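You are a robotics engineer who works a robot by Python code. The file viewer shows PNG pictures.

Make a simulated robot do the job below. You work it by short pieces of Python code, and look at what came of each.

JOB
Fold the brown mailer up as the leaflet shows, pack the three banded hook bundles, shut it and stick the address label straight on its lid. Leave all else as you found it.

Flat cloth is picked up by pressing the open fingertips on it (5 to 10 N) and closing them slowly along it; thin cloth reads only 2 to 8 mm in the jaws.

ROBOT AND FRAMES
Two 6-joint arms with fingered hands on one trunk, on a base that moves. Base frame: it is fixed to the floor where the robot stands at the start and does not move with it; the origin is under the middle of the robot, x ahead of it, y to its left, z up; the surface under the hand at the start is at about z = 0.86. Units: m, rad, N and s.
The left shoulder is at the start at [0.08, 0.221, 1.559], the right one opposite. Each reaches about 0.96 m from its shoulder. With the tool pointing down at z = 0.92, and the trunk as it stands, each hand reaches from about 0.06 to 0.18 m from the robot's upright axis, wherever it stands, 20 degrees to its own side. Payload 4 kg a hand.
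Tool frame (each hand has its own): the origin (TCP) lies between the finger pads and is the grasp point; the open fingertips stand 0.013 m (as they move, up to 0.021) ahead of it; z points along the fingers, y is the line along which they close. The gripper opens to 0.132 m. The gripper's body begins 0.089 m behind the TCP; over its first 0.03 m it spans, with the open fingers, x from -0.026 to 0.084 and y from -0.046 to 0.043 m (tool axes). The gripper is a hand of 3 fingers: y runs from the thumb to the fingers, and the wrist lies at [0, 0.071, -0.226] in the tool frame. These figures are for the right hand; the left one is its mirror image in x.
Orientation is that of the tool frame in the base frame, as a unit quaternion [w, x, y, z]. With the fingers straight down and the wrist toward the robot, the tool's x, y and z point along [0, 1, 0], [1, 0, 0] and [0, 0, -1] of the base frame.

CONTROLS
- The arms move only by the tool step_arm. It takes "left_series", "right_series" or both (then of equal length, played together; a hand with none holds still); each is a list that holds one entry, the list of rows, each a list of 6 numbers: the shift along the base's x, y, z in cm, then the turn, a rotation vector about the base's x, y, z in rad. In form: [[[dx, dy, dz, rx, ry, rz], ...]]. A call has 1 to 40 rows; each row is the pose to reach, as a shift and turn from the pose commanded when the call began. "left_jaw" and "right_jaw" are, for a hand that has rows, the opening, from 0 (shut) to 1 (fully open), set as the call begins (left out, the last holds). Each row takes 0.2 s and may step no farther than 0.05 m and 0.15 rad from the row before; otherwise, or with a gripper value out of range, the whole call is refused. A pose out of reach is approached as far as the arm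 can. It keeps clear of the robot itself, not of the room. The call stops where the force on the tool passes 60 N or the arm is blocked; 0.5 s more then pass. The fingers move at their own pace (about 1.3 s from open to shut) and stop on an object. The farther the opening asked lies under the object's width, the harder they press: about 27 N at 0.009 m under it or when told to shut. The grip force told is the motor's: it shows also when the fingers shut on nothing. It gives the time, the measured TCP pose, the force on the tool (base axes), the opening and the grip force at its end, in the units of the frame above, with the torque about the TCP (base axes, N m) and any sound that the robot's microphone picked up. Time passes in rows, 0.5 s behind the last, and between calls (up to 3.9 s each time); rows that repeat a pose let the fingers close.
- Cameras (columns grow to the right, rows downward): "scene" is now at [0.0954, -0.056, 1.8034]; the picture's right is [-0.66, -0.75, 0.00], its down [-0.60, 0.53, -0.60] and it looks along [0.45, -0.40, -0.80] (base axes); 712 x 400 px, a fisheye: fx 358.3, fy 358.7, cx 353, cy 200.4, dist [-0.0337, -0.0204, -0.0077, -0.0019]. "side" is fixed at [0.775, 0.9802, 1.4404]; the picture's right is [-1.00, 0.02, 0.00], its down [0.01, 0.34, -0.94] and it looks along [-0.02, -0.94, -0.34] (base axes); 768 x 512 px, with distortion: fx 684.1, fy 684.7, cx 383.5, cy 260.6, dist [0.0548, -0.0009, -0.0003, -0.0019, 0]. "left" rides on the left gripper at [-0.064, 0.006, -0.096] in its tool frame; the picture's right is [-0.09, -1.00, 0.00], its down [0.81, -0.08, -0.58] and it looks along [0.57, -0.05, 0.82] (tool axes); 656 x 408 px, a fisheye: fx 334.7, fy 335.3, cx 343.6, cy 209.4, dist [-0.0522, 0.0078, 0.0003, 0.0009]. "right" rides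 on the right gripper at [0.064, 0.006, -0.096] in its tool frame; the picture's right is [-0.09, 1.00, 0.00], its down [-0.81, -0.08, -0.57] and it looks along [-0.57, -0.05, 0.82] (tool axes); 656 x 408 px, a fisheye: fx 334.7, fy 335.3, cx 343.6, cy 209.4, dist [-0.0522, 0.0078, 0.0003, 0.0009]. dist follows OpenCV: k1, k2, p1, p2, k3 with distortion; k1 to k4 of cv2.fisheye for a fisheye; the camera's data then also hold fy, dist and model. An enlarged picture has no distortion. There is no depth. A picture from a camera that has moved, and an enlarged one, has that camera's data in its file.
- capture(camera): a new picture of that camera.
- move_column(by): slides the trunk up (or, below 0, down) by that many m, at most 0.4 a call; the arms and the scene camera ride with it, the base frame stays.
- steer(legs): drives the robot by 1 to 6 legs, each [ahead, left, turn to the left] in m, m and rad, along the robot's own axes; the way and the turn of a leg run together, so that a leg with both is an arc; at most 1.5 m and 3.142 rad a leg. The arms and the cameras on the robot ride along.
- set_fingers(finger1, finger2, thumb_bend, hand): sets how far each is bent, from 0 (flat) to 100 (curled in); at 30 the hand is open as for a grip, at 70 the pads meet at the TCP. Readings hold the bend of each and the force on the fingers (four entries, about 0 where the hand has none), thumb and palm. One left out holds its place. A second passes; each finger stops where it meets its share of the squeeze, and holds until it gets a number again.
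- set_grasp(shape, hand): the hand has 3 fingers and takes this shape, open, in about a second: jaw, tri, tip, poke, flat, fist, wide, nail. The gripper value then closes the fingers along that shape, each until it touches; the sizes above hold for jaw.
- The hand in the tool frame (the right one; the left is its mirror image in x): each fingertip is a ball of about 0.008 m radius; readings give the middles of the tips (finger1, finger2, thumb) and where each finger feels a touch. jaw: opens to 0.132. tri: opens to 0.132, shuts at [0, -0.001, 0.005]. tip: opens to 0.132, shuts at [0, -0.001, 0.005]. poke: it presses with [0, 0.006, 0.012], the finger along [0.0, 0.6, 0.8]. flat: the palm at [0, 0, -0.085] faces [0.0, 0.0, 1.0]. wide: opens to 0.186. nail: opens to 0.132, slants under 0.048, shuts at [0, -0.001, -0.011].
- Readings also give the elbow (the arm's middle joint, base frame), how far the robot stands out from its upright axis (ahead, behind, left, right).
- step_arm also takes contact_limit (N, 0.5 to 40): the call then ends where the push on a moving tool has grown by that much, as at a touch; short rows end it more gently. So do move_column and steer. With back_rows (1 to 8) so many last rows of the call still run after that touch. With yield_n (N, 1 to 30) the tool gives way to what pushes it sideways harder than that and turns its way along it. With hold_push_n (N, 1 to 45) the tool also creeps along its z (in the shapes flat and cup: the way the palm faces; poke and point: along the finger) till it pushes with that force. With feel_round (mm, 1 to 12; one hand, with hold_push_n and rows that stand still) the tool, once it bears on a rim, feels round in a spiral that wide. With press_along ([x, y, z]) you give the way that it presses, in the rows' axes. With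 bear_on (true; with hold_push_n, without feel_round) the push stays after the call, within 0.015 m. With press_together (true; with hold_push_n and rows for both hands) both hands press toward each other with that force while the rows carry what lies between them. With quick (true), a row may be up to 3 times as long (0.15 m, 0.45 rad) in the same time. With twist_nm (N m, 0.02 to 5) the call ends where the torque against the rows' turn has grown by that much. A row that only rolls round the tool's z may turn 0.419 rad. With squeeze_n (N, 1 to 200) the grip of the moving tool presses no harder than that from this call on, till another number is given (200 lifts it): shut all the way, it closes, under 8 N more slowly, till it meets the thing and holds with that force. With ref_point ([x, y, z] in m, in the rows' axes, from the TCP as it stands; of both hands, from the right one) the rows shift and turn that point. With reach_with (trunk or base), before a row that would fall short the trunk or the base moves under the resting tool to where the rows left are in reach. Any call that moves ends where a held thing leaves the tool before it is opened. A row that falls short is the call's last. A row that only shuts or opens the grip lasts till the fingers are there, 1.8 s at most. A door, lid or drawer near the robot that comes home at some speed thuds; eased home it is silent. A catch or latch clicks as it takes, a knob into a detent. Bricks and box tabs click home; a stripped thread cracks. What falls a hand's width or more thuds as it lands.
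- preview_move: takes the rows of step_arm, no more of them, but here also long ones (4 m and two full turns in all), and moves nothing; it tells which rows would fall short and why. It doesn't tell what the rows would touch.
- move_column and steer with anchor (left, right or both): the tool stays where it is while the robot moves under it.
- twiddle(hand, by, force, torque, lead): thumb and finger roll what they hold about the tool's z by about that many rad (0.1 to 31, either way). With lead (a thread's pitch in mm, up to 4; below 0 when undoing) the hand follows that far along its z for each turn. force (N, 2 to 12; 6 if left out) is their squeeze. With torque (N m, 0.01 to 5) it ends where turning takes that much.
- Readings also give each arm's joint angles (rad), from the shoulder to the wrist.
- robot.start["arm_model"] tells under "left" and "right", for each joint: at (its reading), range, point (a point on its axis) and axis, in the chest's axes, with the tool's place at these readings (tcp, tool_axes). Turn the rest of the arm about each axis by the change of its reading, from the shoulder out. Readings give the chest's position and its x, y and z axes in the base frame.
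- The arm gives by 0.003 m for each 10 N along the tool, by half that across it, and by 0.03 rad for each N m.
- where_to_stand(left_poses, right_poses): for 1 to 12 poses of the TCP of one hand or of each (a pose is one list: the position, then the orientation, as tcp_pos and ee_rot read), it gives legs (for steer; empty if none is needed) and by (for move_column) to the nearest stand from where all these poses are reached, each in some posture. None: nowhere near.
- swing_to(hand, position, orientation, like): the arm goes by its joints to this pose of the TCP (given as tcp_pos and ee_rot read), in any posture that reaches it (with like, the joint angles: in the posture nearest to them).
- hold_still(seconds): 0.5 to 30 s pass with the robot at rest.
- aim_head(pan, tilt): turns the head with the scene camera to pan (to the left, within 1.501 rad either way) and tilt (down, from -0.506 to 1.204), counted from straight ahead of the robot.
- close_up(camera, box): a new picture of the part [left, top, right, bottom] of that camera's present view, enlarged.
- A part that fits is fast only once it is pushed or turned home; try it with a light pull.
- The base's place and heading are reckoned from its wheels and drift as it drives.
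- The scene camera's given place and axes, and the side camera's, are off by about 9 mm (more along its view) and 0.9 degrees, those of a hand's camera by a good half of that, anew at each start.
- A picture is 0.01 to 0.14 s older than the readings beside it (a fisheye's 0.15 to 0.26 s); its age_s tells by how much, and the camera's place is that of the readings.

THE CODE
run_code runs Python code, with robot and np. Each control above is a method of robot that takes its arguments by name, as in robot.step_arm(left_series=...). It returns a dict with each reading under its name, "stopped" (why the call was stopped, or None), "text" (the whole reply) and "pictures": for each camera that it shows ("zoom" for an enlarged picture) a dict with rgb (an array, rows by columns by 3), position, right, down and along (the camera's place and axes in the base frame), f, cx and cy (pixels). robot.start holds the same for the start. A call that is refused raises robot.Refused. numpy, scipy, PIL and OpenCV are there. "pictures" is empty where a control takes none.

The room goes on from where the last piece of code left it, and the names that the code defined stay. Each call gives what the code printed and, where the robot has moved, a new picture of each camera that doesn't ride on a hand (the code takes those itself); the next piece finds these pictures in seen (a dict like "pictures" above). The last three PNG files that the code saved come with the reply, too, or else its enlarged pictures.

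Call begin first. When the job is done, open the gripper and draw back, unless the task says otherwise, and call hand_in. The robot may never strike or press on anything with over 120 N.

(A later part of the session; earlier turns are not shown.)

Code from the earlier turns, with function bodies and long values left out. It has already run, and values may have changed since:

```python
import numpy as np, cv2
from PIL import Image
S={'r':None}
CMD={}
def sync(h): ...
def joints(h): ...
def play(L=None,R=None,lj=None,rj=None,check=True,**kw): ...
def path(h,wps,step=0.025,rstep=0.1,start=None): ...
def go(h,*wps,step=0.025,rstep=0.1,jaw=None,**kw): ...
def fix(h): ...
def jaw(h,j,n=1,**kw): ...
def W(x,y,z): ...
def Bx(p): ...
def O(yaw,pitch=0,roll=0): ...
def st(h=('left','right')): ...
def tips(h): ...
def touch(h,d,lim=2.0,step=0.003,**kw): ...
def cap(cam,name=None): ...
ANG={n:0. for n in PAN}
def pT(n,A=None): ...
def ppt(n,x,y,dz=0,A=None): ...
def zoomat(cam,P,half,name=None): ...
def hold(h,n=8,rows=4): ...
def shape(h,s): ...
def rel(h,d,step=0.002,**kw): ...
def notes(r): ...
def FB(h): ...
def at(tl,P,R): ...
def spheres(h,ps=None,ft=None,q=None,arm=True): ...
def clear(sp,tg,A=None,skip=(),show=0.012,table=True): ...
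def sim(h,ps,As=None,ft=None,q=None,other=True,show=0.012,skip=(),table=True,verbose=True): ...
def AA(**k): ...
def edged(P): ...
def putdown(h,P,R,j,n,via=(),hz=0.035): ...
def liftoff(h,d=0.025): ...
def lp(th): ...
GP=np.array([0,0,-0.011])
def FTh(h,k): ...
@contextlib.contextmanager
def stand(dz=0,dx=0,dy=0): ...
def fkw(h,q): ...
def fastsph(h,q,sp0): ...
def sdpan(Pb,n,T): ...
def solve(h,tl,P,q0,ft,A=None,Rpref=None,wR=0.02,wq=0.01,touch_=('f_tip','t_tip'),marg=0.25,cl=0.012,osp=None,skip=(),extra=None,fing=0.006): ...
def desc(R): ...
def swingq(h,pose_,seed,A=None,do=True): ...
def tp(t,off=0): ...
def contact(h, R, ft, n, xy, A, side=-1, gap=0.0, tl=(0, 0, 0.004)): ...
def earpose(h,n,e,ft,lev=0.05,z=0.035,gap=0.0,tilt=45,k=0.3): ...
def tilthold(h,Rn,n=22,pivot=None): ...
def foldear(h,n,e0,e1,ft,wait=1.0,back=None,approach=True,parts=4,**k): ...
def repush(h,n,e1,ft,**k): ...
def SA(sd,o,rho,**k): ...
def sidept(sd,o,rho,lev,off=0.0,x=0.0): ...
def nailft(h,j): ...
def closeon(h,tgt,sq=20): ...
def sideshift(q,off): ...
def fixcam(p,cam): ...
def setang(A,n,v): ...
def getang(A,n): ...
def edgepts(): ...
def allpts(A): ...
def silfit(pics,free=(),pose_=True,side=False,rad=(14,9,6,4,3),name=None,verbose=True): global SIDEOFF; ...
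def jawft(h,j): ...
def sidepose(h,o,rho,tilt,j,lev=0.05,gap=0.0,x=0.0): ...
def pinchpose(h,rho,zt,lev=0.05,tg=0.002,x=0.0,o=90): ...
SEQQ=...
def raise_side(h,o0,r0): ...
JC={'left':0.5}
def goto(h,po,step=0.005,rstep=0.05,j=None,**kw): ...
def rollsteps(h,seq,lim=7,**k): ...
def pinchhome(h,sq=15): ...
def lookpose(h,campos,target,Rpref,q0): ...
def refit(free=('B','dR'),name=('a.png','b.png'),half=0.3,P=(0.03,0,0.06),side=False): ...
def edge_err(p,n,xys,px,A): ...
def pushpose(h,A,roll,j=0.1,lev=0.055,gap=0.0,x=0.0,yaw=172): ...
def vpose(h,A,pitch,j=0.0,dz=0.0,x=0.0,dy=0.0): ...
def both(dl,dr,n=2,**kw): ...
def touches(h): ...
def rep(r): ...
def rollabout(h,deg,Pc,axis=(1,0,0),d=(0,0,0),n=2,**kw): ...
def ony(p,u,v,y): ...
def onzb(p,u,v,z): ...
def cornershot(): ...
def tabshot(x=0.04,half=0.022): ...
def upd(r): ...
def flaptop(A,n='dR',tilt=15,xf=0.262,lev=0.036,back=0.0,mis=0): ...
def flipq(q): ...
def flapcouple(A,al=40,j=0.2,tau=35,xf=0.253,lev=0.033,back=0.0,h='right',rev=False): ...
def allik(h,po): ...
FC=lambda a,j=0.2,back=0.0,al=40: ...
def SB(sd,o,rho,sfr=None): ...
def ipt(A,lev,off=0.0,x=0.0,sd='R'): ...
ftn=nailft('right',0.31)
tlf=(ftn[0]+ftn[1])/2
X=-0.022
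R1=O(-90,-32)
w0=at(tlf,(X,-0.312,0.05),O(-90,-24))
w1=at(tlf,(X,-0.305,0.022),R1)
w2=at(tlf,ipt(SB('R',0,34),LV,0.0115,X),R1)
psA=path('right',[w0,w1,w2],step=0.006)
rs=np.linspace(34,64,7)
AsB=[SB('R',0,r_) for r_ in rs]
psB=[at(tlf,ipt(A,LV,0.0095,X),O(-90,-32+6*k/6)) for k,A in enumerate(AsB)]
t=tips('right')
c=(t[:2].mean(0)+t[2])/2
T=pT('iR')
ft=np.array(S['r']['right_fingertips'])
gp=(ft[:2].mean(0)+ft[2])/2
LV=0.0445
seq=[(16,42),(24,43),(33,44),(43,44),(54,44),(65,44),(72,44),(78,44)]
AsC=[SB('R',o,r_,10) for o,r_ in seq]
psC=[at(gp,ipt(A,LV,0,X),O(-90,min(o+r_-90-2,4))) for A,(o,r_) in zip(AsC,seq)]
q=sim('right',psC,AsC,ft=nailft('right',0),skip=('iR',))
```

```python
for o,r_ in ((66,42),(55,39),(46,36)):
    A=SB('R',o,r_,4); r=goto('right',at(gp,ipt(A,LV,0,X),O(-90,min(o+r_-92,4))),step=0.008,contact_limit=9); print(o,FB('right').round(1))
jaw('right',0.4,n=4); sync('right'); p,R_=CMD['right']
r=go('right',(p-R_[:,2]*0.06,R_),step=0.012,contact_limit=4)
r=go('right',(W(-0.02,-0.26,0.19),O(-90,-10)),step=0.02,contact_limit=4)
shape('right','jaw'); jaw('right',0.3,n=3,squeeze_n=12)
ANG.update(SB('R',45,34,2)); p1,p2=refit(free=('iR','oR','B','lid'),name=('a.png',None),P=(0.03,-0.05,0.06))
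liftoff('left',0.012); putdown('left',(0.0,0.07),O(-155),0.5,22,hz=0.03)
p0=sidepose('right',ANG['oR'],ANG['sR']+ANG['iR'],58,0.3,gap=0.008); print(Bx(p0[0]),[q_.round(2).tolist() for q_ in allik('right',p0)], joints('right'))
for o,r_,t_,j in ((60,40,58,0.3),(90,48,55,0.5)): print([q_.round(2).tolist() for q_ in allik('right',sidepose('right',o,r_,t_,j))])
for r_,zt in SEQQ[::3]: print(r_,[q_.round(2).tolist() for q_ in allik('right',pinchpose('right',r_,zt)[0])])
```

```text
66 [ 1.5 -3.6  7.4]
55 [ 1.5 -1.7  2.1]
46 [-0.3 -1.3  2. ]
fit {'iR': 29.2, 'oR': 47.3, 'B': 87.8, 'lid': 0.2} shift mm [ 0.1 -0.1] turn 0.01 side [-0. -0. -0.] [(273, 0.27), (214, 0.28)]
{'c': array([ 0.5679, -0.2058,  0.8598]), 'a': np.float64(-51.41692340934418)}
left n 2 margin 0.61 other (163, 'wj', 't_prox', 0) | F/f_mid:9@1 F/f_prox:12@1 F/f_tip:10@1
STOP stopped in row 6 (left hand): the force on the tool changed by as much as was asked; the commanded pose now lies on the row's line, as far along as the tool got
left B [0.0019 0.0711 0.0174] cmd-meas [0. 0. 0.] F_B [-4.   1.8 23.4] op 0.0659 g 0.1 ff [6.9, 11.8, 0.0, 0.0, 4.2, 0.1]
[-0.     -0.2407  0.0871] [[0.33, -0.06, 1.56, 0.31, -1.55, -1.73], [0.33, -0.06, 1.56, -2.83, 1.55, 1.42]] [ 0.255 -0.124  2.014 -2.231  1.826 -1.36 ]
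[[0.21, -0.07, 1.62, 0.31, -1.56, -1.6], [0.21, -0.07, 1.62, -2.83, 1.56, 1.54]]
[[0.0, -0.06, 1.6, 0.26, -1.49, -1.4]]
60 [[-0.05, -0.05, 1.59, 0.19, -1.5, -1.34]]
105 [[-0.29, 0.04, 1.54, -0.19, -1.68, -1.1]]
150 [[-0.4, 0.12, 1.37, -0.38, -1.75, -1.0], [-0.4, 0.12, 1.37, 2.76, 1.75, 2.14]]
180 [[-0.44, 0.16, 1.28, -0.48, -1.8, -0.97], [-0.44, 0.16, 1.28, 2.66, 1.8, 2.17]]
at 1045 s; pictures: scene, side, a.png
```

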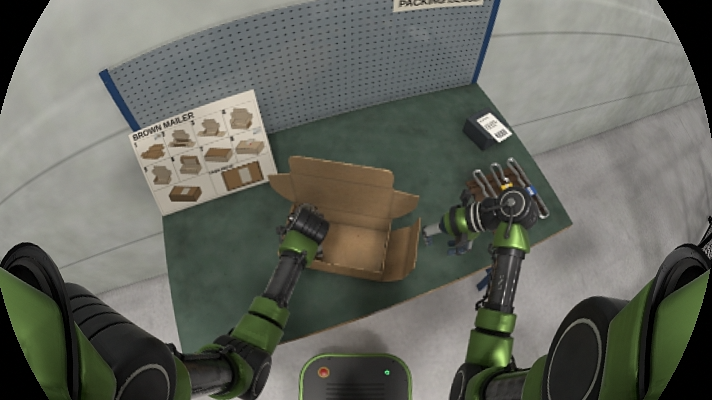

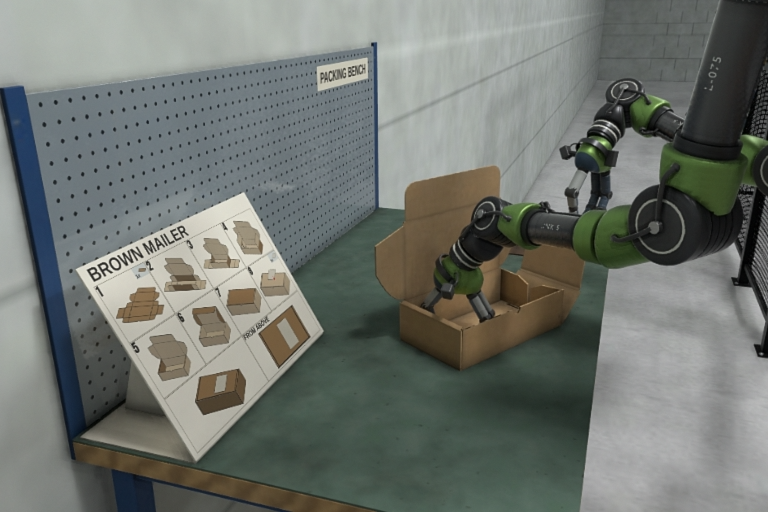

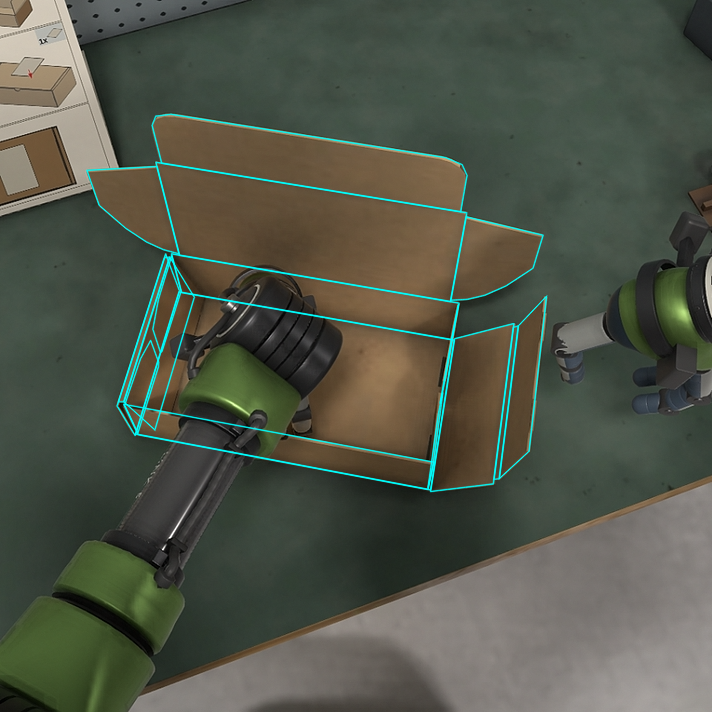

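```python
ok=swingq('right',(W(-0.01,-0.285,0.18),O(90,50)),np.array([0.33,-0.06,1.8,0.31,-1.55,-1.73]))
if ok:
    fix('right'); raise_side('right',47,31); st()
    cap('right','a.png')
```

```text
swing right [ 0.255 -0.124  2.014 -2.231  1.826 -1.36 ] -> [ 0.382  -0.0812  1.9102  0.1779 -1.8619 -1.7173] {} (177, 't_prox', 'wj')
right q [ 0.38  -0.089  1.923  0.18  -1.868 -1.714] err [-0.0016 -0.0002  0.0011]
right n 7 margin 0.20 other (222, 'f_mid', 'wj', 6) | iR/f_mid:8@6 iR/f_tip:8@6
58 35 [-0.4  0.   0.3] [0.0, 0.4, 0.0, 0.0, 0.0, 0.1]
68 40 [ 0.4 -0.8 -0.5] [0.2, 0.3, 0.1, 0.1, 0.0, 0.1]
81 44 [-1.4 -0.2 -0.4] [0.6, 0.1, 0.1, 0.0, 0.0, 0.0]
90 48 [-0.  -0.2  0.9] [0.8, 0.0, 0.0, 0.1, 0.1, 0.1]
left B [0.0024 0.0707 0.0171] cmd-meas [-0.0005  0.0004  0.0003] F_B [-3.6  0.9 21.2] op 0.066 g 0.1 ff [4.8, 9.3, 0.1, 0.1, 7.3, 0.0]
right B [ 0.0027 -0.1368  0.0914] cmd-meas [-0.0027  0.0019  0.0011] F_B [-0.  -0.2  0.9] op 0.0669 g 0.1 ff [0.8, 0.0, 0.0, 0.1, 0.1, 0.1]
at 1060 s; pictures: scene, side, a.png
```

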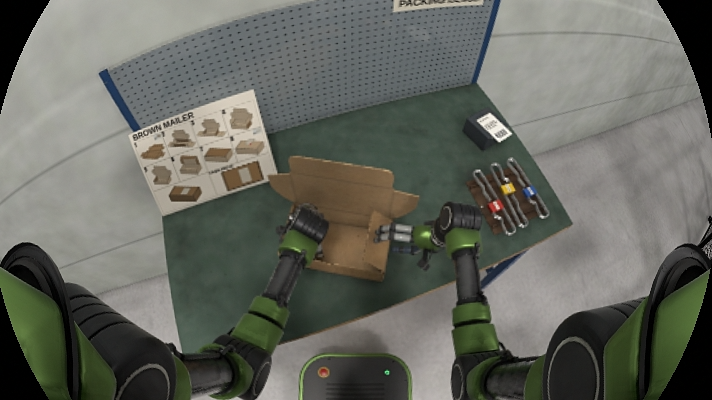

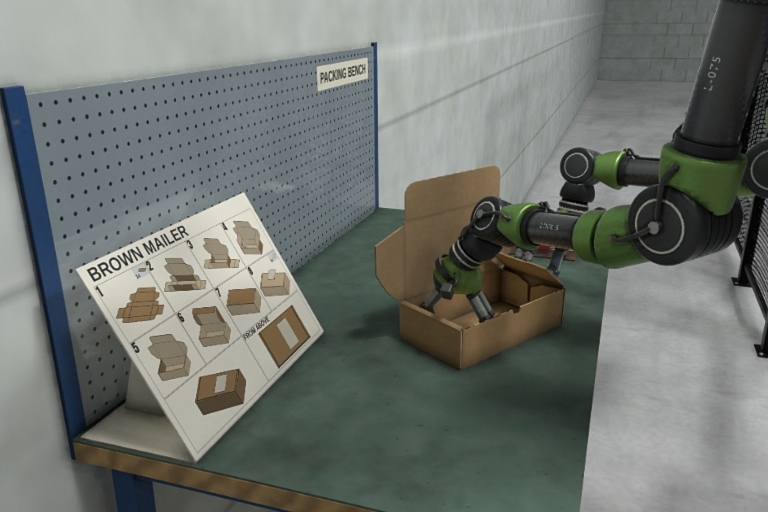

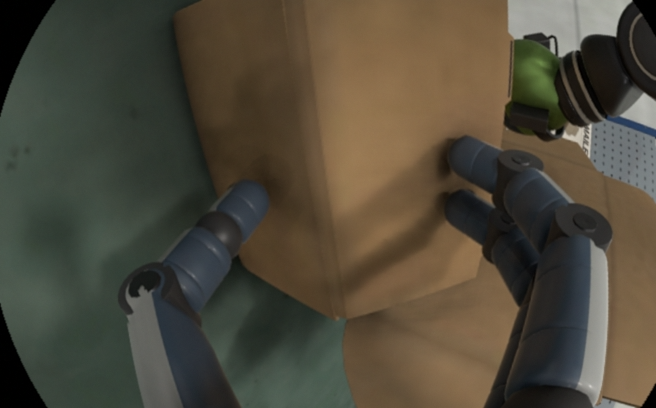

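```python
def cshot(s=-1,half=0.012):
    return np.asarray(zoomat('side',(-0.074,s*0.137,0.078),half)['rgb'])[126:386,234:534]
JC['right']=0.5; ims=[]
for sq in SEQQ[:5]:
    ok=rollsteps('right',[sq],tg=0.002 if sq[0]<110 else 0.003); ims.append(cshot())
    if not ok: break
ims+= [ims[0]*0]*(6-len(ims))
Image.fromarray(np.vstack([np.hstack(ims[:3]),np.hstack(ims[3:6])])).save('a.png'); cap('right','b.png')
```

```text
60 j 0.50 op 0.0659 [ 1.  -1.5  1.8] [1.5, 0.0, 0.0, 0.1, 0.0, 0.0]
75 j 0.50 op 0.0669 [-0.4 -0.7  1.3] [1.8, 0.2, 0.0, 0.0, 0.1, 0.1]
90 j 0.50 op 0.0661 [ 0.2 -0.8  2. ] [2.1, 0.2, 0.1, 0.0, 0.1, 0.0]
105 j 0.45 op 0.0596 [-0.1  0.1  1.4] [1.2, 0.9, 0.1, 0.1, 0.0, 0.0]
120 j 0.42 op 0.0555 [-0.2 -0.1  1.3] [0.7, 0.9, 0.1, 0.0, 0.1, 0.1]
at 1068 s; pictures: scene, side, a.png, b.png
```

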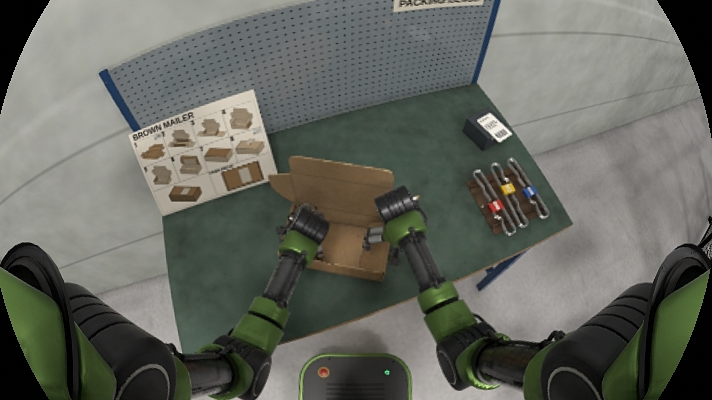

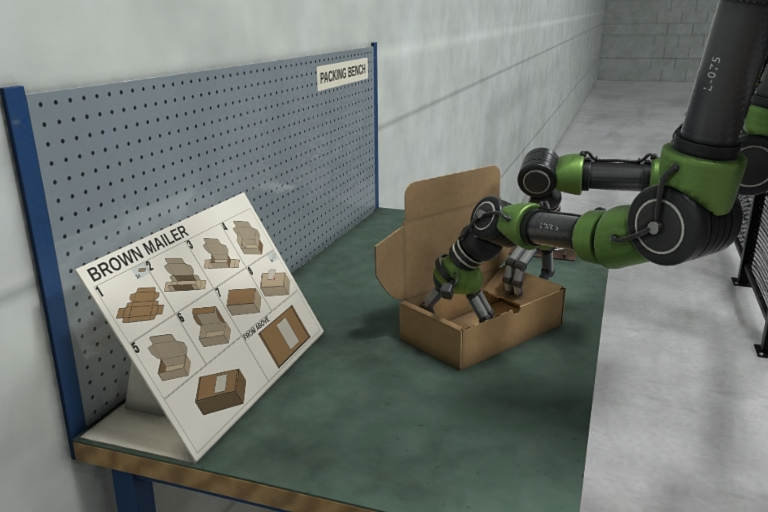

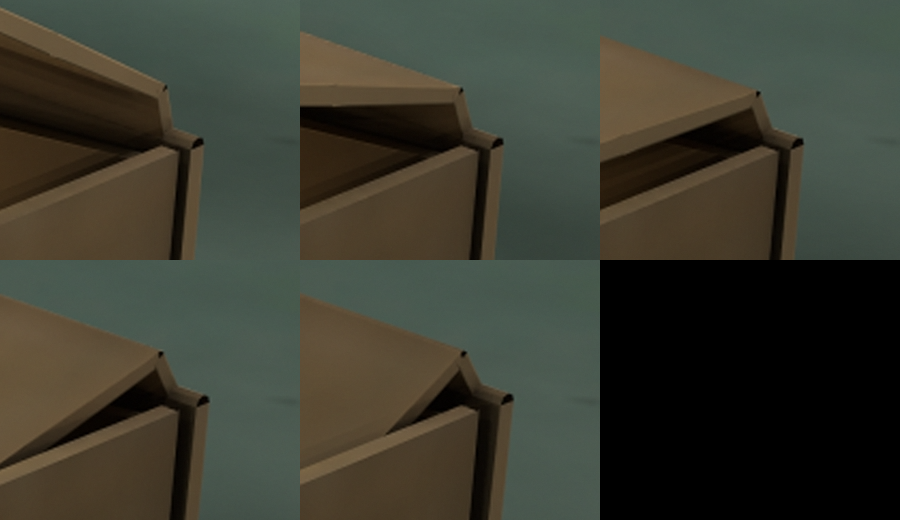

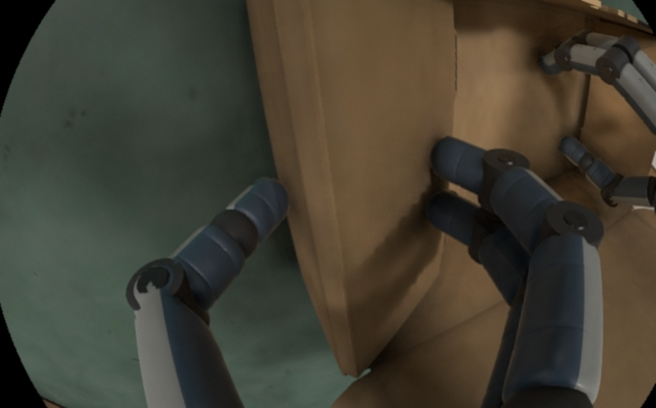

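```python
def tf(h,t,f):
    s=1 if h=='left' else -1; t=np.array(t,float); f=np.array(f,float); v=f-t
    tilt=np.degrees(np.arctan2(v[2],-s*v[1])); j=max(0,(np.linalg.norm(v)-0.017)/0.132); ft=jawft(h,j)
    return at(ft[2],t,O(-90*s,tilt)),j,tilt
def tfgo(h,t,f,lim=7,step=0.004):
    po,j,tl_=tf(h,t,f); r=goto(h,po,j=j,step=step,contact_limit=lim); r=jaw(h,j,n=1)
    print('j %.2f tilt %.0f'%(j,tl_),tips(h)[[0,2],1:].round(4).tolist(),FB(h).round(1),r[h+'_finger forces']); return r
hold('left',32,rows=5)
A=AA(oR=90,sR=24,iR=68)
tfgo('right',(0,-0.1515,0.046),ipt(A,0.05,0.0105))
A=AA(oR=90,sR=19,iR=60)
tfgo('right',(0,-0.1505,0.052),ipt(A,0.04,0.014)); ims=[cshot()]
tfgo('right',(0,-0.1500,0.06),ipt(A,0.02,0.014)); 
tfgo('right',(0,-0.1500,0.067),(0,-0.1405,0.0965)); ims.append(cshot())
Image.fromarray(np.hstack(ims)).save('a.png'); cap('right','b.png'); print(touches('right'))
```

```text
j 0.46 tilt 35 [[-0.0897, 0.0878], [-0.1511, 0.0461]] [ 0.  -2.8  0.8] [0.3, 0.2, 0.0, 0.0, 2.0, 0.0]
  > stopped in row 5 (right hand): the held thing left the tool; the commanded pose is now the measured one
STOP stopped in row 5 (right hand): the held thing left the tool; the commanded pose is now the measured one
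j 0.41 tilt 47 [[-0.1036, 0.1025], [-0.1535, 0.0499]] [-0.1 -0.4 -0.8] [0.0, 0.0, 0.1, 0.0, 1.3, 0.0]
j 0.25 tilt 55 [[-0.1218, 0.1001], [-0.1502, 0.0593]] [ 0.2 -1.3  0.4] [0.0, 0.0, 0.0, 0.0, 1.1, 0.0]
  > stopped in row 7 (right hand): the held thing left the tool; the commanded pose is now the measured one
STOP stopped in row 7 (right hand): the held thing left the tool; the commanded pose is now the measured one
j 0.11 tilt 72 [[-0.1395, 0.0969], [-0.1511, 0.0649]] [ 1.1 -3.2 -0.5] [0.0, 0.1, 0.0, 0.0, 4.0, 0.1]
[None, None, array([-0.0031, -0.1422,  0.0614])]
at 1082 s; pictures: scene, side, a.png, b.png
```

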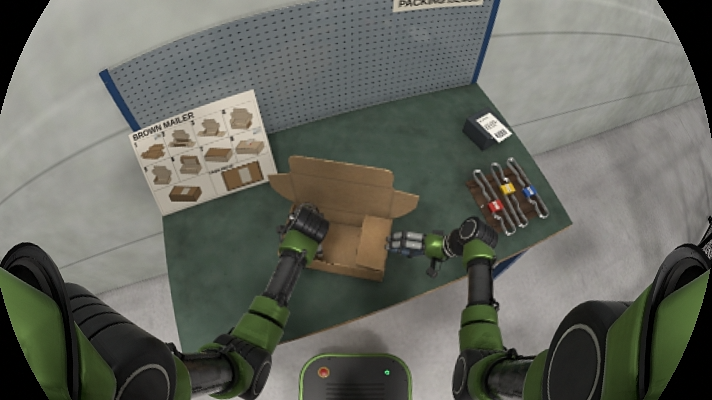

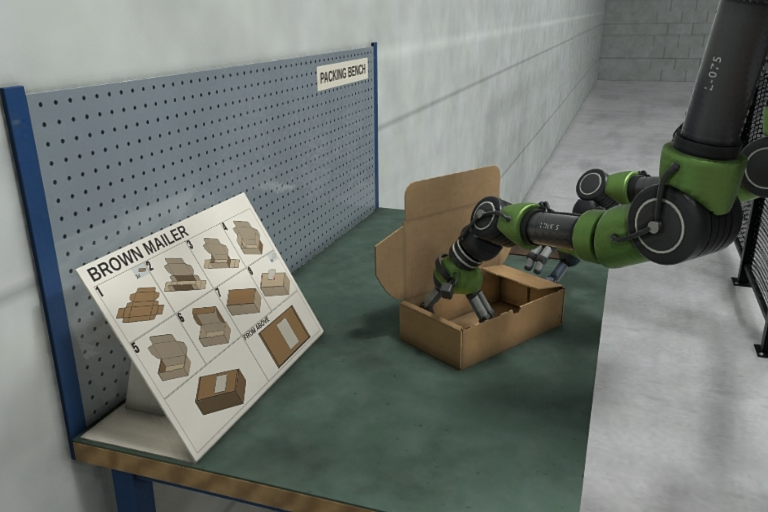

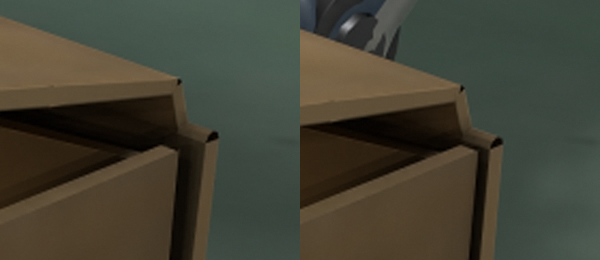

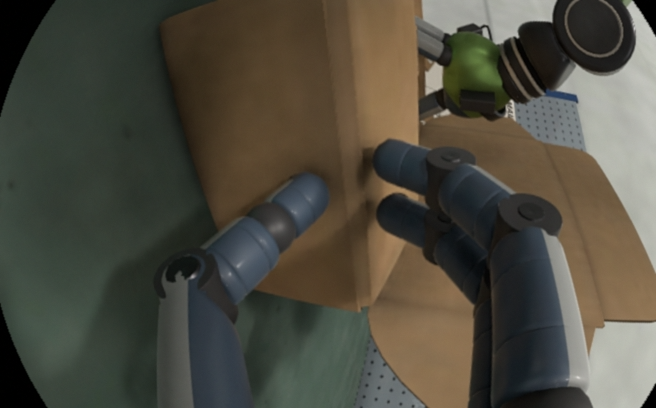

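```python
def rrep(r,h='right'): print(tips(h)[:2].mean(0)[1:].round(4),FB(h).round(1),r[h+'_finger forces'],[None if t is None else t[1:].tolist() for t in touches(h)] if touches(h) else None)
r=tfgo('right',(0,-0.1500,0.064),(0,-0.1425,0.0945))
r=touch('right',[0,0,-0.008],lim=3,step=0.001); rrep(r)
r=rel('right',[0,0.0005,-0.002],step=0.001); rrep(r); print(r['right_bend'])
r=upd(robot.set_fingers(thumb_bend=45,hand='right')); notes(r); rrep(r)
ims=[cshot()]
for k in range(5):
    F=FB('right'); dy=np.clip(0.0006+0.00025*(0.45*F[2]+F[1]),-0.0005,0.002)
    r=rel('right',[0,dy,-0.0017],step=0.001); rrep(r); ims.append(cshot())
    if r['stopped'] or FB('right')[2]>30: break
ims+= [ims[0]*0]*(6-len(ims))
Image.fromarray(np.vstack([np.hstack(ims[:3]),np.hstack(ims[3:6])])).save('a.png'); cap('right','b.png')
```

```text
j 0.11 tilt 76 [[-0.1424, 0.0931], [-0.1519, 0.0635]] [-1.8 -7.7 -0.2] [0.0, 0.0, 0.1, 0.0, 6.8, 0.0]
STOP stopped in row 4 (right hand): the force on the tool changed by as much as was asked; the commanded pose now lies on the row's line, as far along as the tool got
[-0.1447  0.0916] [-1.2 -7.3  1.2] [0.0, 0.0, 0.0, 0.0, 6.0, 0.0] [None, None, [-0.1426, 0.06]]
[-0.1428  0.0917] [-0.3 -7.4  3.6] [0.1, 0.1, 0.1, 0.1, 7.7, 0.0] [None, None, [-0.1407, 0.0576]]
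[66.0, 66.0, 65.0]
[-0.1408  0.0888] [ 0.4 -2.   1.3] [1.3, 1.2, 0.0, 0.0, 0.0, 0.0] [[-0.1369, 0.0831], [-0.1383, 0.0829], None]
[-0.1403  0.0882] [-0.6 -2.3  3.4] [2.0, 2.0, 0.0, 0.0, 0.0, 0.0] [[-0.138, 0.0829], [-0.1393, 0.0827], None]
[-0.1411  0.0895] [-0.5 -3.   5.4] [3.1, 3.0, 0.0, 0.1, 0.0, 0.0] [[-0.1384, 0.084], [-0.1396, 0.0841], None]
[-0.1403  0.0889] [-1.4 -4.4  7.4] [4.5, 4.5, 0.0, 0.0, 0.1, 0.0] [[-0.1391, 0.0825], [-0.1387, 0.0837], None]
[-0.1402  0.0891] [-0.5 -4.6 10.5] [5.5, 5.5, 0.0, 0.1, 0.0, 0.0] [[-0.1375, 0.0839], [-0.1385, 0.0828], None]
[-0.1387  0.0891] [-0.2 -6.5 11.6] [6.4, 6.5, 0.0, 0.0, 0.0, 0.0] [[-0.1378, 0.0838], [-0.1371, 0.0834], None]
at 1091 s; pictures: scene, side, a.png, b.png
```

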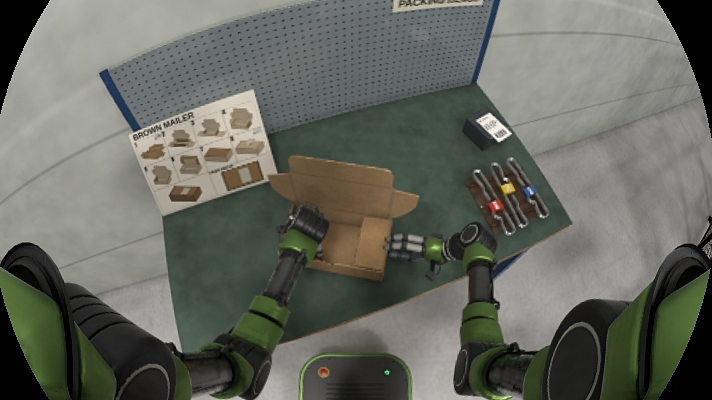

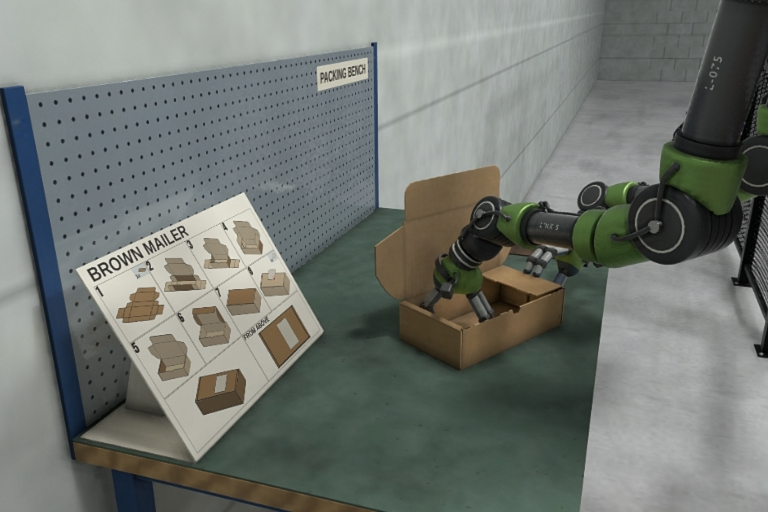

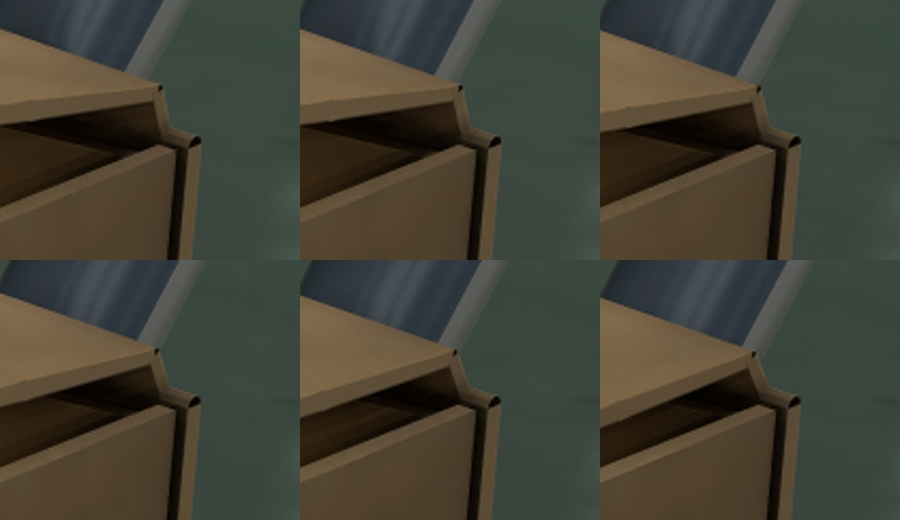

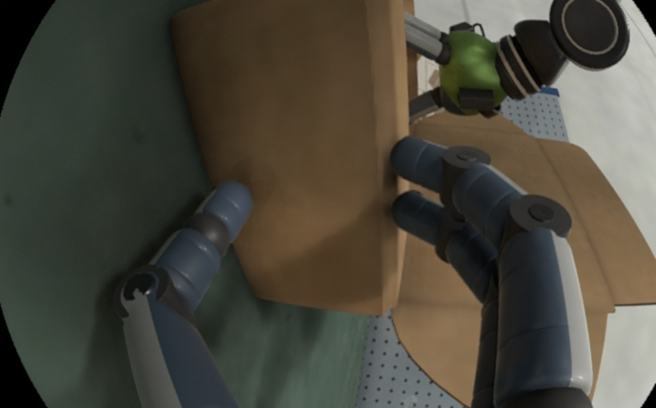

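```python
def clr(h,A=None,show=0.02):
    sp,tg=spheres(h); print(clear(sp,tg,A or ANG,show=show))
clr('right',AA(oR=90,sR=32,iR=60))
ims=[]
for k in range(6):
    F=FB('right'); dy=np.clip(0.0007+0.00025*(0.42*F[2]+F[1]),-0.0005,0.002)
    r=rel('right',[0,dy,-0.002],step=0.001); rrep(r); ims.append(cshot())
    if r['stopped'] or FB('right')[2]>34: break
ims+= [ims[0]*0]*(6-len(ims))
Image.fromarray(np.vstack([np.hstack(ims[:3]),np.hstack(ims[3:6])])).save('a.png'); cap('left','b.png'); st('left')
```

```text
{('base', 't_tip'): 16, ('eFR', 'f_tip'): 16, ('eFR', 't_tip'): 11, ('eBR', 'f_tip'): 16, ('eBR', 't_tip'): 11, ('oR', 'f_mid'): 17, ('oR', 'f_tip'): 4, ('oR', 't_tip'): 6, ('sR', 'f_mid'): 13, ('sR', 'f_tip'): -2, ('iR', 'f_mid'): 13, ('iR', 'f_tip'): -3, ('table', 't_mid'): 13, ('table', 't_prox'): 14, ('table', 't_tip'): 13}
[-0.1376  0.0894] [ 0.1 -7.7 12.8] [7.3, 7.5, 0.1, 0.0, 0.0, 0.0] [[-0.1368, 0.0843], [-0.137, 0.0837], None]
[-0.1379  0.0888] [ 0.6 -7.1 12.9] [7.3, 7.4, 0.0, 0.1, 0.1, 0.0] [[-0.1376, 0.0834], [-0.1375, 0.0833], None]
[-0.138   0.0877] [ 0.  -7.7 16. ] [8.4, 8.4, 0.1, 0.0, 0.1, 0.0] [[-0.1367, 0.0824], [-0.136, 0.0827], None]
[-0.1367  0.0875] [-1.  -7.2 16.6] [8.8, 9.0, 0.1, 0.0, 0.1, 0.1] [[-0.1363, 0.0831], [-0.136, 0.0838], None]
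[-0.1324  0.0871] [-0.6 -5.8 13.8] [6.4, 6.8, 0.0, 0.0, 0.1, 0.0] [[-0.134, 0.0824], [-0.1342, 0.0819], None]
[-0.1293  0.0855] [ 0.3  0.1 13.8] [6.0, 6.0, 0.0, 0.0, 0.1, 0.1] [[-0.1318, 0.0804], [-0.1314, 0.0808], None]
left B [0.0032 0.0699 0.0177] cmd-meas [-0.0001  0.0008 -0.0003] F_B [-3.1  3.6 33. ] op 0.0649 g 0.1 ff [10.6, 13.1, 0.0, 0.0, 9.4, 0.0]
at 1096 s; pictures: scene, side, a.png, b.png
```

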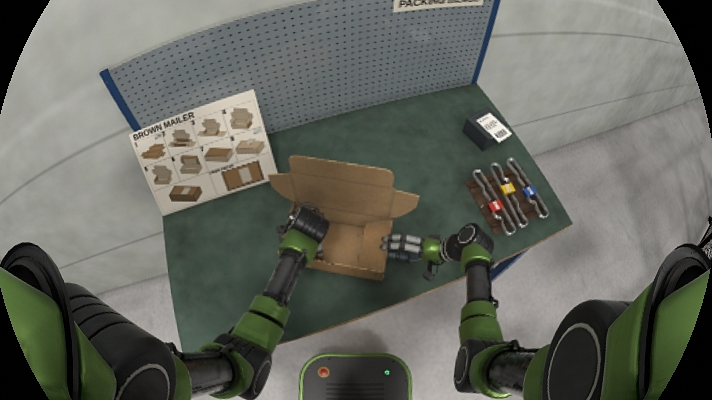

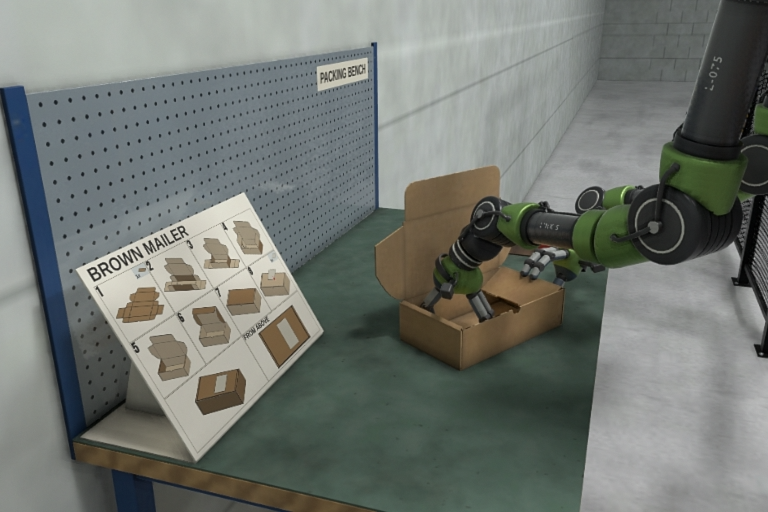

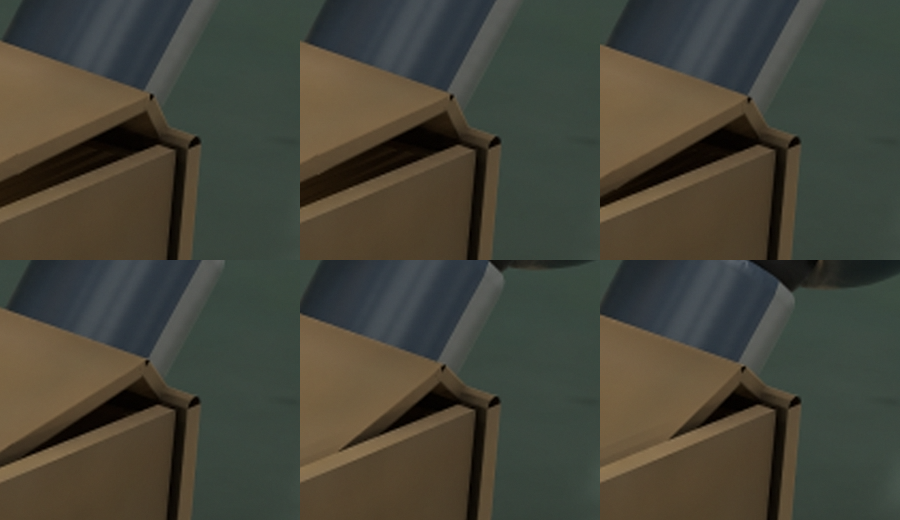

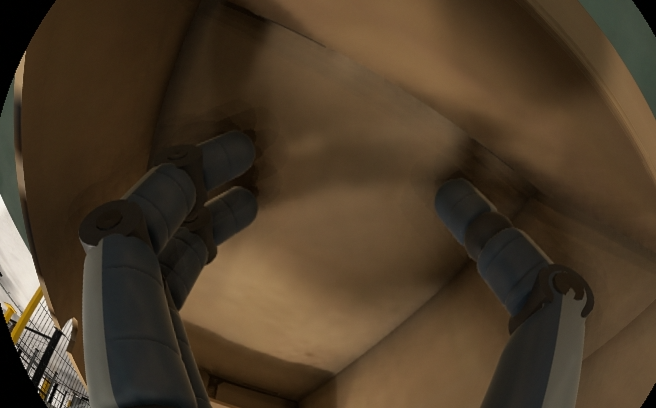

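```python
r=rel('right',[0,-0.002,0.02],step=0.004); rrep(r); sync('right')
r=rel('right',[0,-0.008,0.008],step=0.004); print(tips('right'))
r=jaw('right',0.13,n=3); fix('right'); print(tips('right'))
r=tfgo('right',(0,-0.152,0.066),(0,-0.1415,0.0965)); ims=[cshot()]; print(touches('right'))
Image.fromarray(np.hstack(ims)).save('a.png'); cap('right','b.png')
```

```text
> stopped in row 6 (right hand): the held thing left the tool; the commanded pose is now the measured one
STOP stopped in row 6 (right hand): the held thing left the tool; the commanded pose is now the measured one
[-0.1373  0.0909] [ 0.2 -0.4  3.3] [0.9, 2.3, 0.1, 0.0, 0.0, 0.0] [[-0.1373, 0.0844], [-0.1381, 0.0839], None]
[[-0.0133 -0.1454  0.0905]
 [ 0.0115 -0.1464  0.0897]
 [-0.0008 -0.1607  0.0338]]
[[-0.0137 -0.1472  0.099 ]
 [ 0.0105 -0.1475  0.0988]
 [-0.001  -0.1561  0.0668]]
j 0.12 tilt 71 [[-0.1409, 0.0971], [-0.1524, 0.066]] [-0.8 -0.9 -0.3] [0.0, 0.0, 0.0, 0.0, 0.7, 0.0]
[None, None, array([-0.0018, -0.1433,  0.0607])]
at 1105 s; pictures: scene, side, a.png, b.png
```

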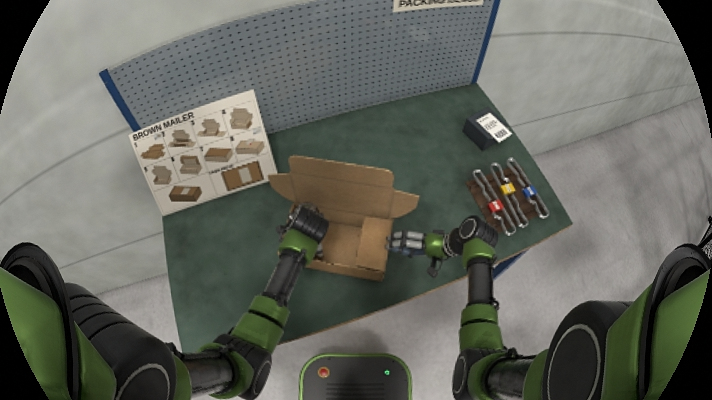

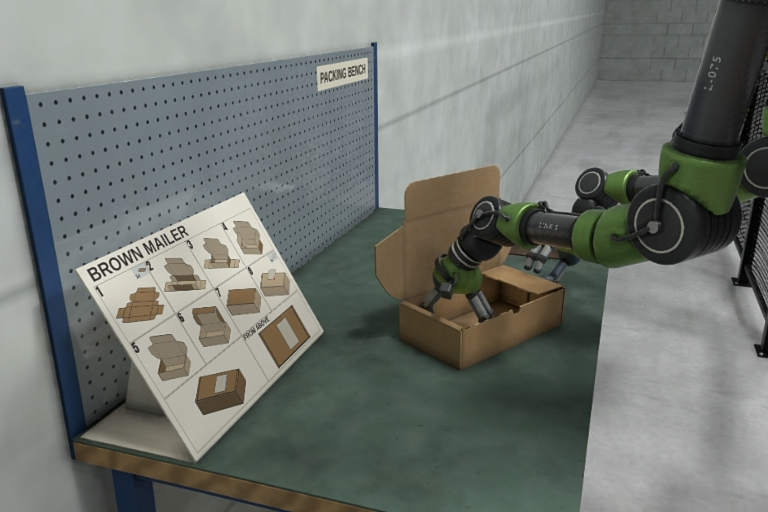

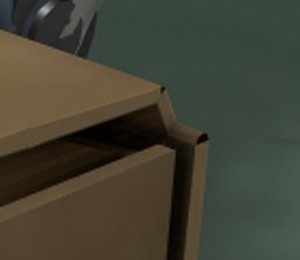

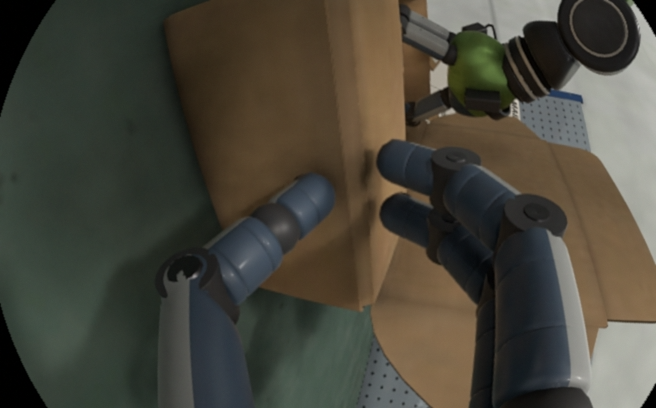

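```python
r=tfgo('right',(0,-0.1520,0.0625),(0,-0.1432,0.0935))
r=rel('right',[0,0,-0.005],step=0.001); rrep(r)
r=upd(robot.set_fingers(thumb_bend=52,hand='right')); notes(r); rrep(r)
ims=[]
def pressloop(n,ratio,dz=-0.002,fmax=32,h='right'):
    s=1 if h=='right' else -1
    for k in range(n):
        F=FB(h); dy=np.clip(0.0001+0.00025*(ratio*F[2]+1.0+s*F[1]),-0.001,0.001)
        r=rel(h,[0,s*dy,dz],step=0.001); rrep(r,h); ims.append(cshot(-s))
        if r['stopped'] or FB(h)[2]>fmax: break
def sheet(n='a.png',c=4):
    L=ims+[ims[0]*0]*(-len(ims)%c); Image.fromarray(np.vstack([np.hstack(L[i:i+c]) for i in range(0,len(L),c)])).save(n)
pressloop(8,0.22); sheet(); clr('right',AA(oR=90,sR=45,iR=60))
```

```text
j 0.12 tilt 74 [[-0.1437, 0.0945], [-0.1542, 0.0621]] [ 1.1 -1.2  0.6] [0.1, 0.0, 0.1, 0.0, 1.1, 0.1]
[-0.1435  0.0905] [-0.2 -0.5  1.7] [0.1, 0.3, 0.0, 0.1, 1.1, 0.0] [None, [-0.1406, 0.0827], [-0.1435, 0.055]]
[-0.1428  0.0905] [-0.4 -1.3  0.7] [0.3, 0.6, 0.0, 0.0, 0.0, 0.0] [None, [-0.1403, 0.0833], None]
[-0.1422  0.0897] [ 0.1 -0.8  2. ] [0.9, 1.6, 0.0, 0.1, 0.0, 0.1] [[-0.1391, 0.0832], [-0.1392, 0.0846], None]
[-0.1424  0.0879] [ 0.5 -1.2  5.3] [2.2, 2.7, 0.0, 0.0, 0.1, 0.0] [[-0.1385, 0.0838], [-0.138, 0.0836], None]
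[-0.1418  0.0874] [ 1.5 -2.3  5.7] [3.2, 2.9, 0.0, 0.1, 0.1, 0.1] [[-0.1377, 0.0834], [-0.136, 0.0834], None]
[-0.1415  0.0867] [-0.2 -3.7  7.7] [4.1, 4.2, 0.1, 0.0, 0.0, 0.0] [[-0.1366, 0.0824], [-0.1354, 0.0831], None]
[-0.1414  0.0866] [-1.8 -4.7  9.4] [4.9, 5.1, 0.0, 0.1, 0.0, 0.1] [[-0.1362, 0.0836], [-0.1342, 0.0829], None]
[-0.1404  0.0849] [-2.7 -6.4 11.8] [6.5, 6.5, 0.0, 0.1, 0.0, 0.1] [[-0.1353, 0.0806], [-0.1334, 0.0809], None]
[-0.1412  0.0855] [-0.9 -4.4 11. ] [5.9, 6.0, 0.0, 0.1, 0.0, 0.0] [[-0.1372, 0.0815], [-0.1351, 0.0822], None]
[-0.1416  0.0845] [-0.7 -4.8 11.2] [7.6, 5.2, 0.0, 0.1, 0.0, 0.0] [[-0.1372, 0.081], [-0.134, 0.0812], None]
{('eFR', 'f_tip'): 13, ('eFR', 't_tip'): 15, ('eBR', 'f_tip'): 11, ('eBR', 't_tip'): 15, ('oR', 'f_mid'): 14, ('oR', 'f_tip'): -1, ('oR', 't_tip'): 11, ('sR', 'f_mid'): 12, ('sR', 'f_tip'): -3, ('iR', 'f_mid'): 13, ('iR', 'f_tip'): -2, ('table', 't_mid'): 12, ('table', 't_prox'): 10, ('table', 't_tip'): 16}
at 1117 s; pictures: scene, side, a.png
```

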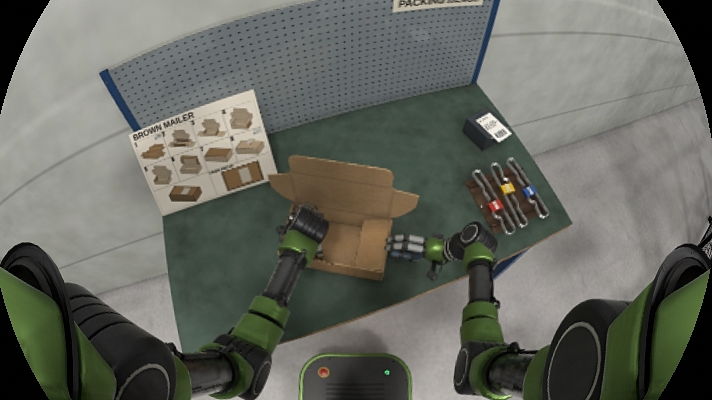

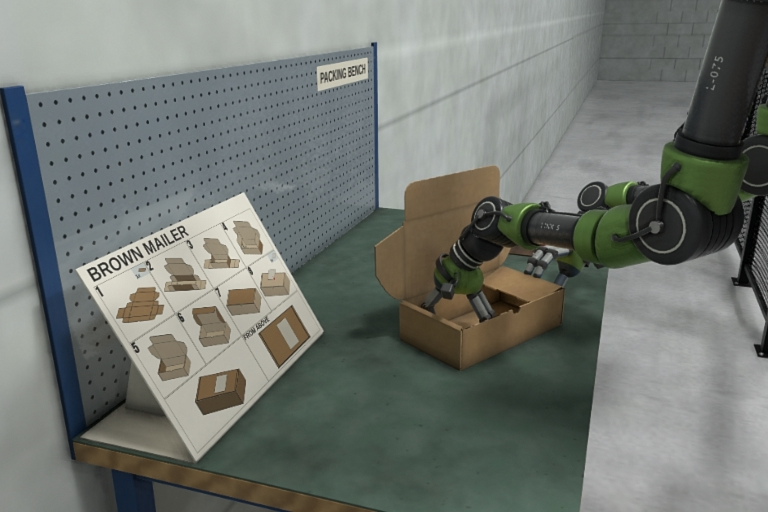

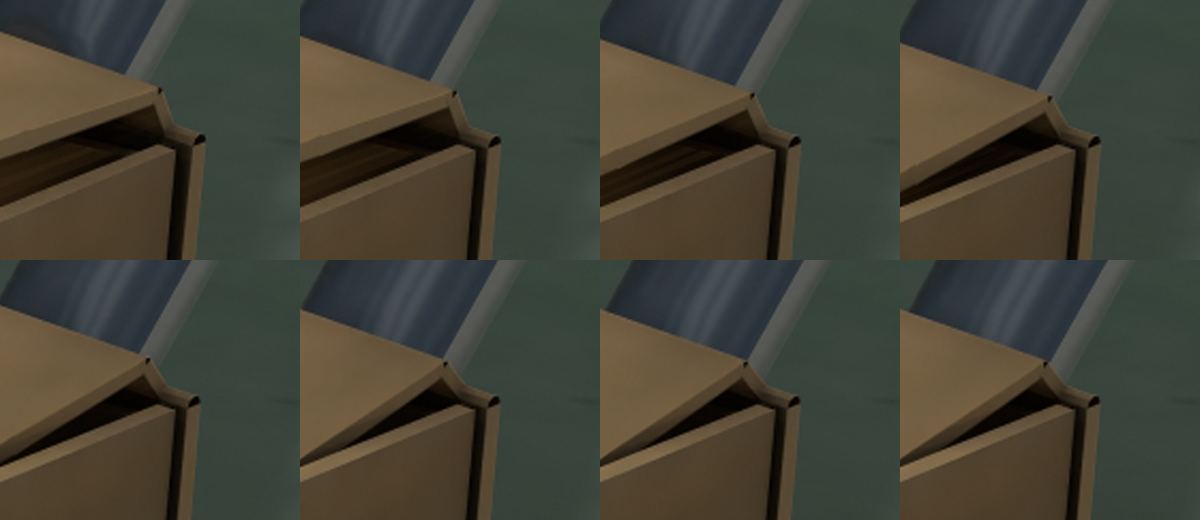

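```python
ims=[]
for k in range(8):
    t=tips('right')[:2].mean(0); F=FB('right'); c=[x for x in touches('right')[:2] if x is not None]; off=np.mean([x[1] for x in c])-t[1]
    ratio=np.clip(off/0.0065,0,0.6); dy=np.clip(0.0002+0.00025*(ratio*F[2]+1.0+F[1]),-0.001,0.0012)
    r=rollabout('right',-4 if k<6 else 0,(0,t[1]+off,0.081),d=(0,dy,-0.0012)); rrep(r); ims.append(cshot())
    if r['stopped'] or FB('right')[2]>30: break
sheet(); cap('left','b.png')
```

```text
[-0.1412  0.0843] [-0.3 -6.  12.8] [10.2, 5.8, 0.0, 0.1, 0.0, 0.0] [[-0.1371, 0.0812], [-0.1341, 0.0811], None]
[-0.1406  0.0851] [-0.7 -7.  14.2] [9.9, 6.7, 0.0, 0.0, 0.0, 0.0] [[-0.1381, 0.0807], [-0.1345, 0.0811], None]
[-0.1397  0.0845] [ 0.4 -9.4 14.5] [9.7, 8.5, 0.1, 0.0, 0.0, 0.0] [[-0.1366, 0.0817], [-0.1352, 0.0806], None]
[-0.1381  0.0849] [-1.4 -7.7 15.9] [9.5, 9.5, 0.0, 0.0, 0.1, 0.0] [[-0.1358, 0.0802], [-0.1344, 0.0798], None]
[-0.1367  0.0852] [-2.5 -7.5 17.8] [8.9, 10.4, 0.1, 0.0, 0.1, 0.0] [[-0.1346, 0.0807], [-0.1337, 0.0802], None]
[-0.1363  0.0821] [-0.5 -6.1 18.7] [9.4, 10.4, 0.1, 0.0, 0.0, 0.0] [[-0.1355, 0.0789], [-0.1354, 0.077], None]
[-0.134   0.0818] [-0.7 -3.5 17.3] [9.0, 7.2, 0.0, 0.1, 0.0, 0.0] [[-0.1347, 0.0775], [-0.1353, 0.0775], None]
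[-0.1361  0.0819] [-1.2 -4.2 19.7] [9.8, 8.6, 0.0, 0.1, 0.0, 0.1] [[-0.1366, 0.0782], [-0.1369, 0.0778], None]
at 1124 s; pictures: scene, side, a.png, b.png
```

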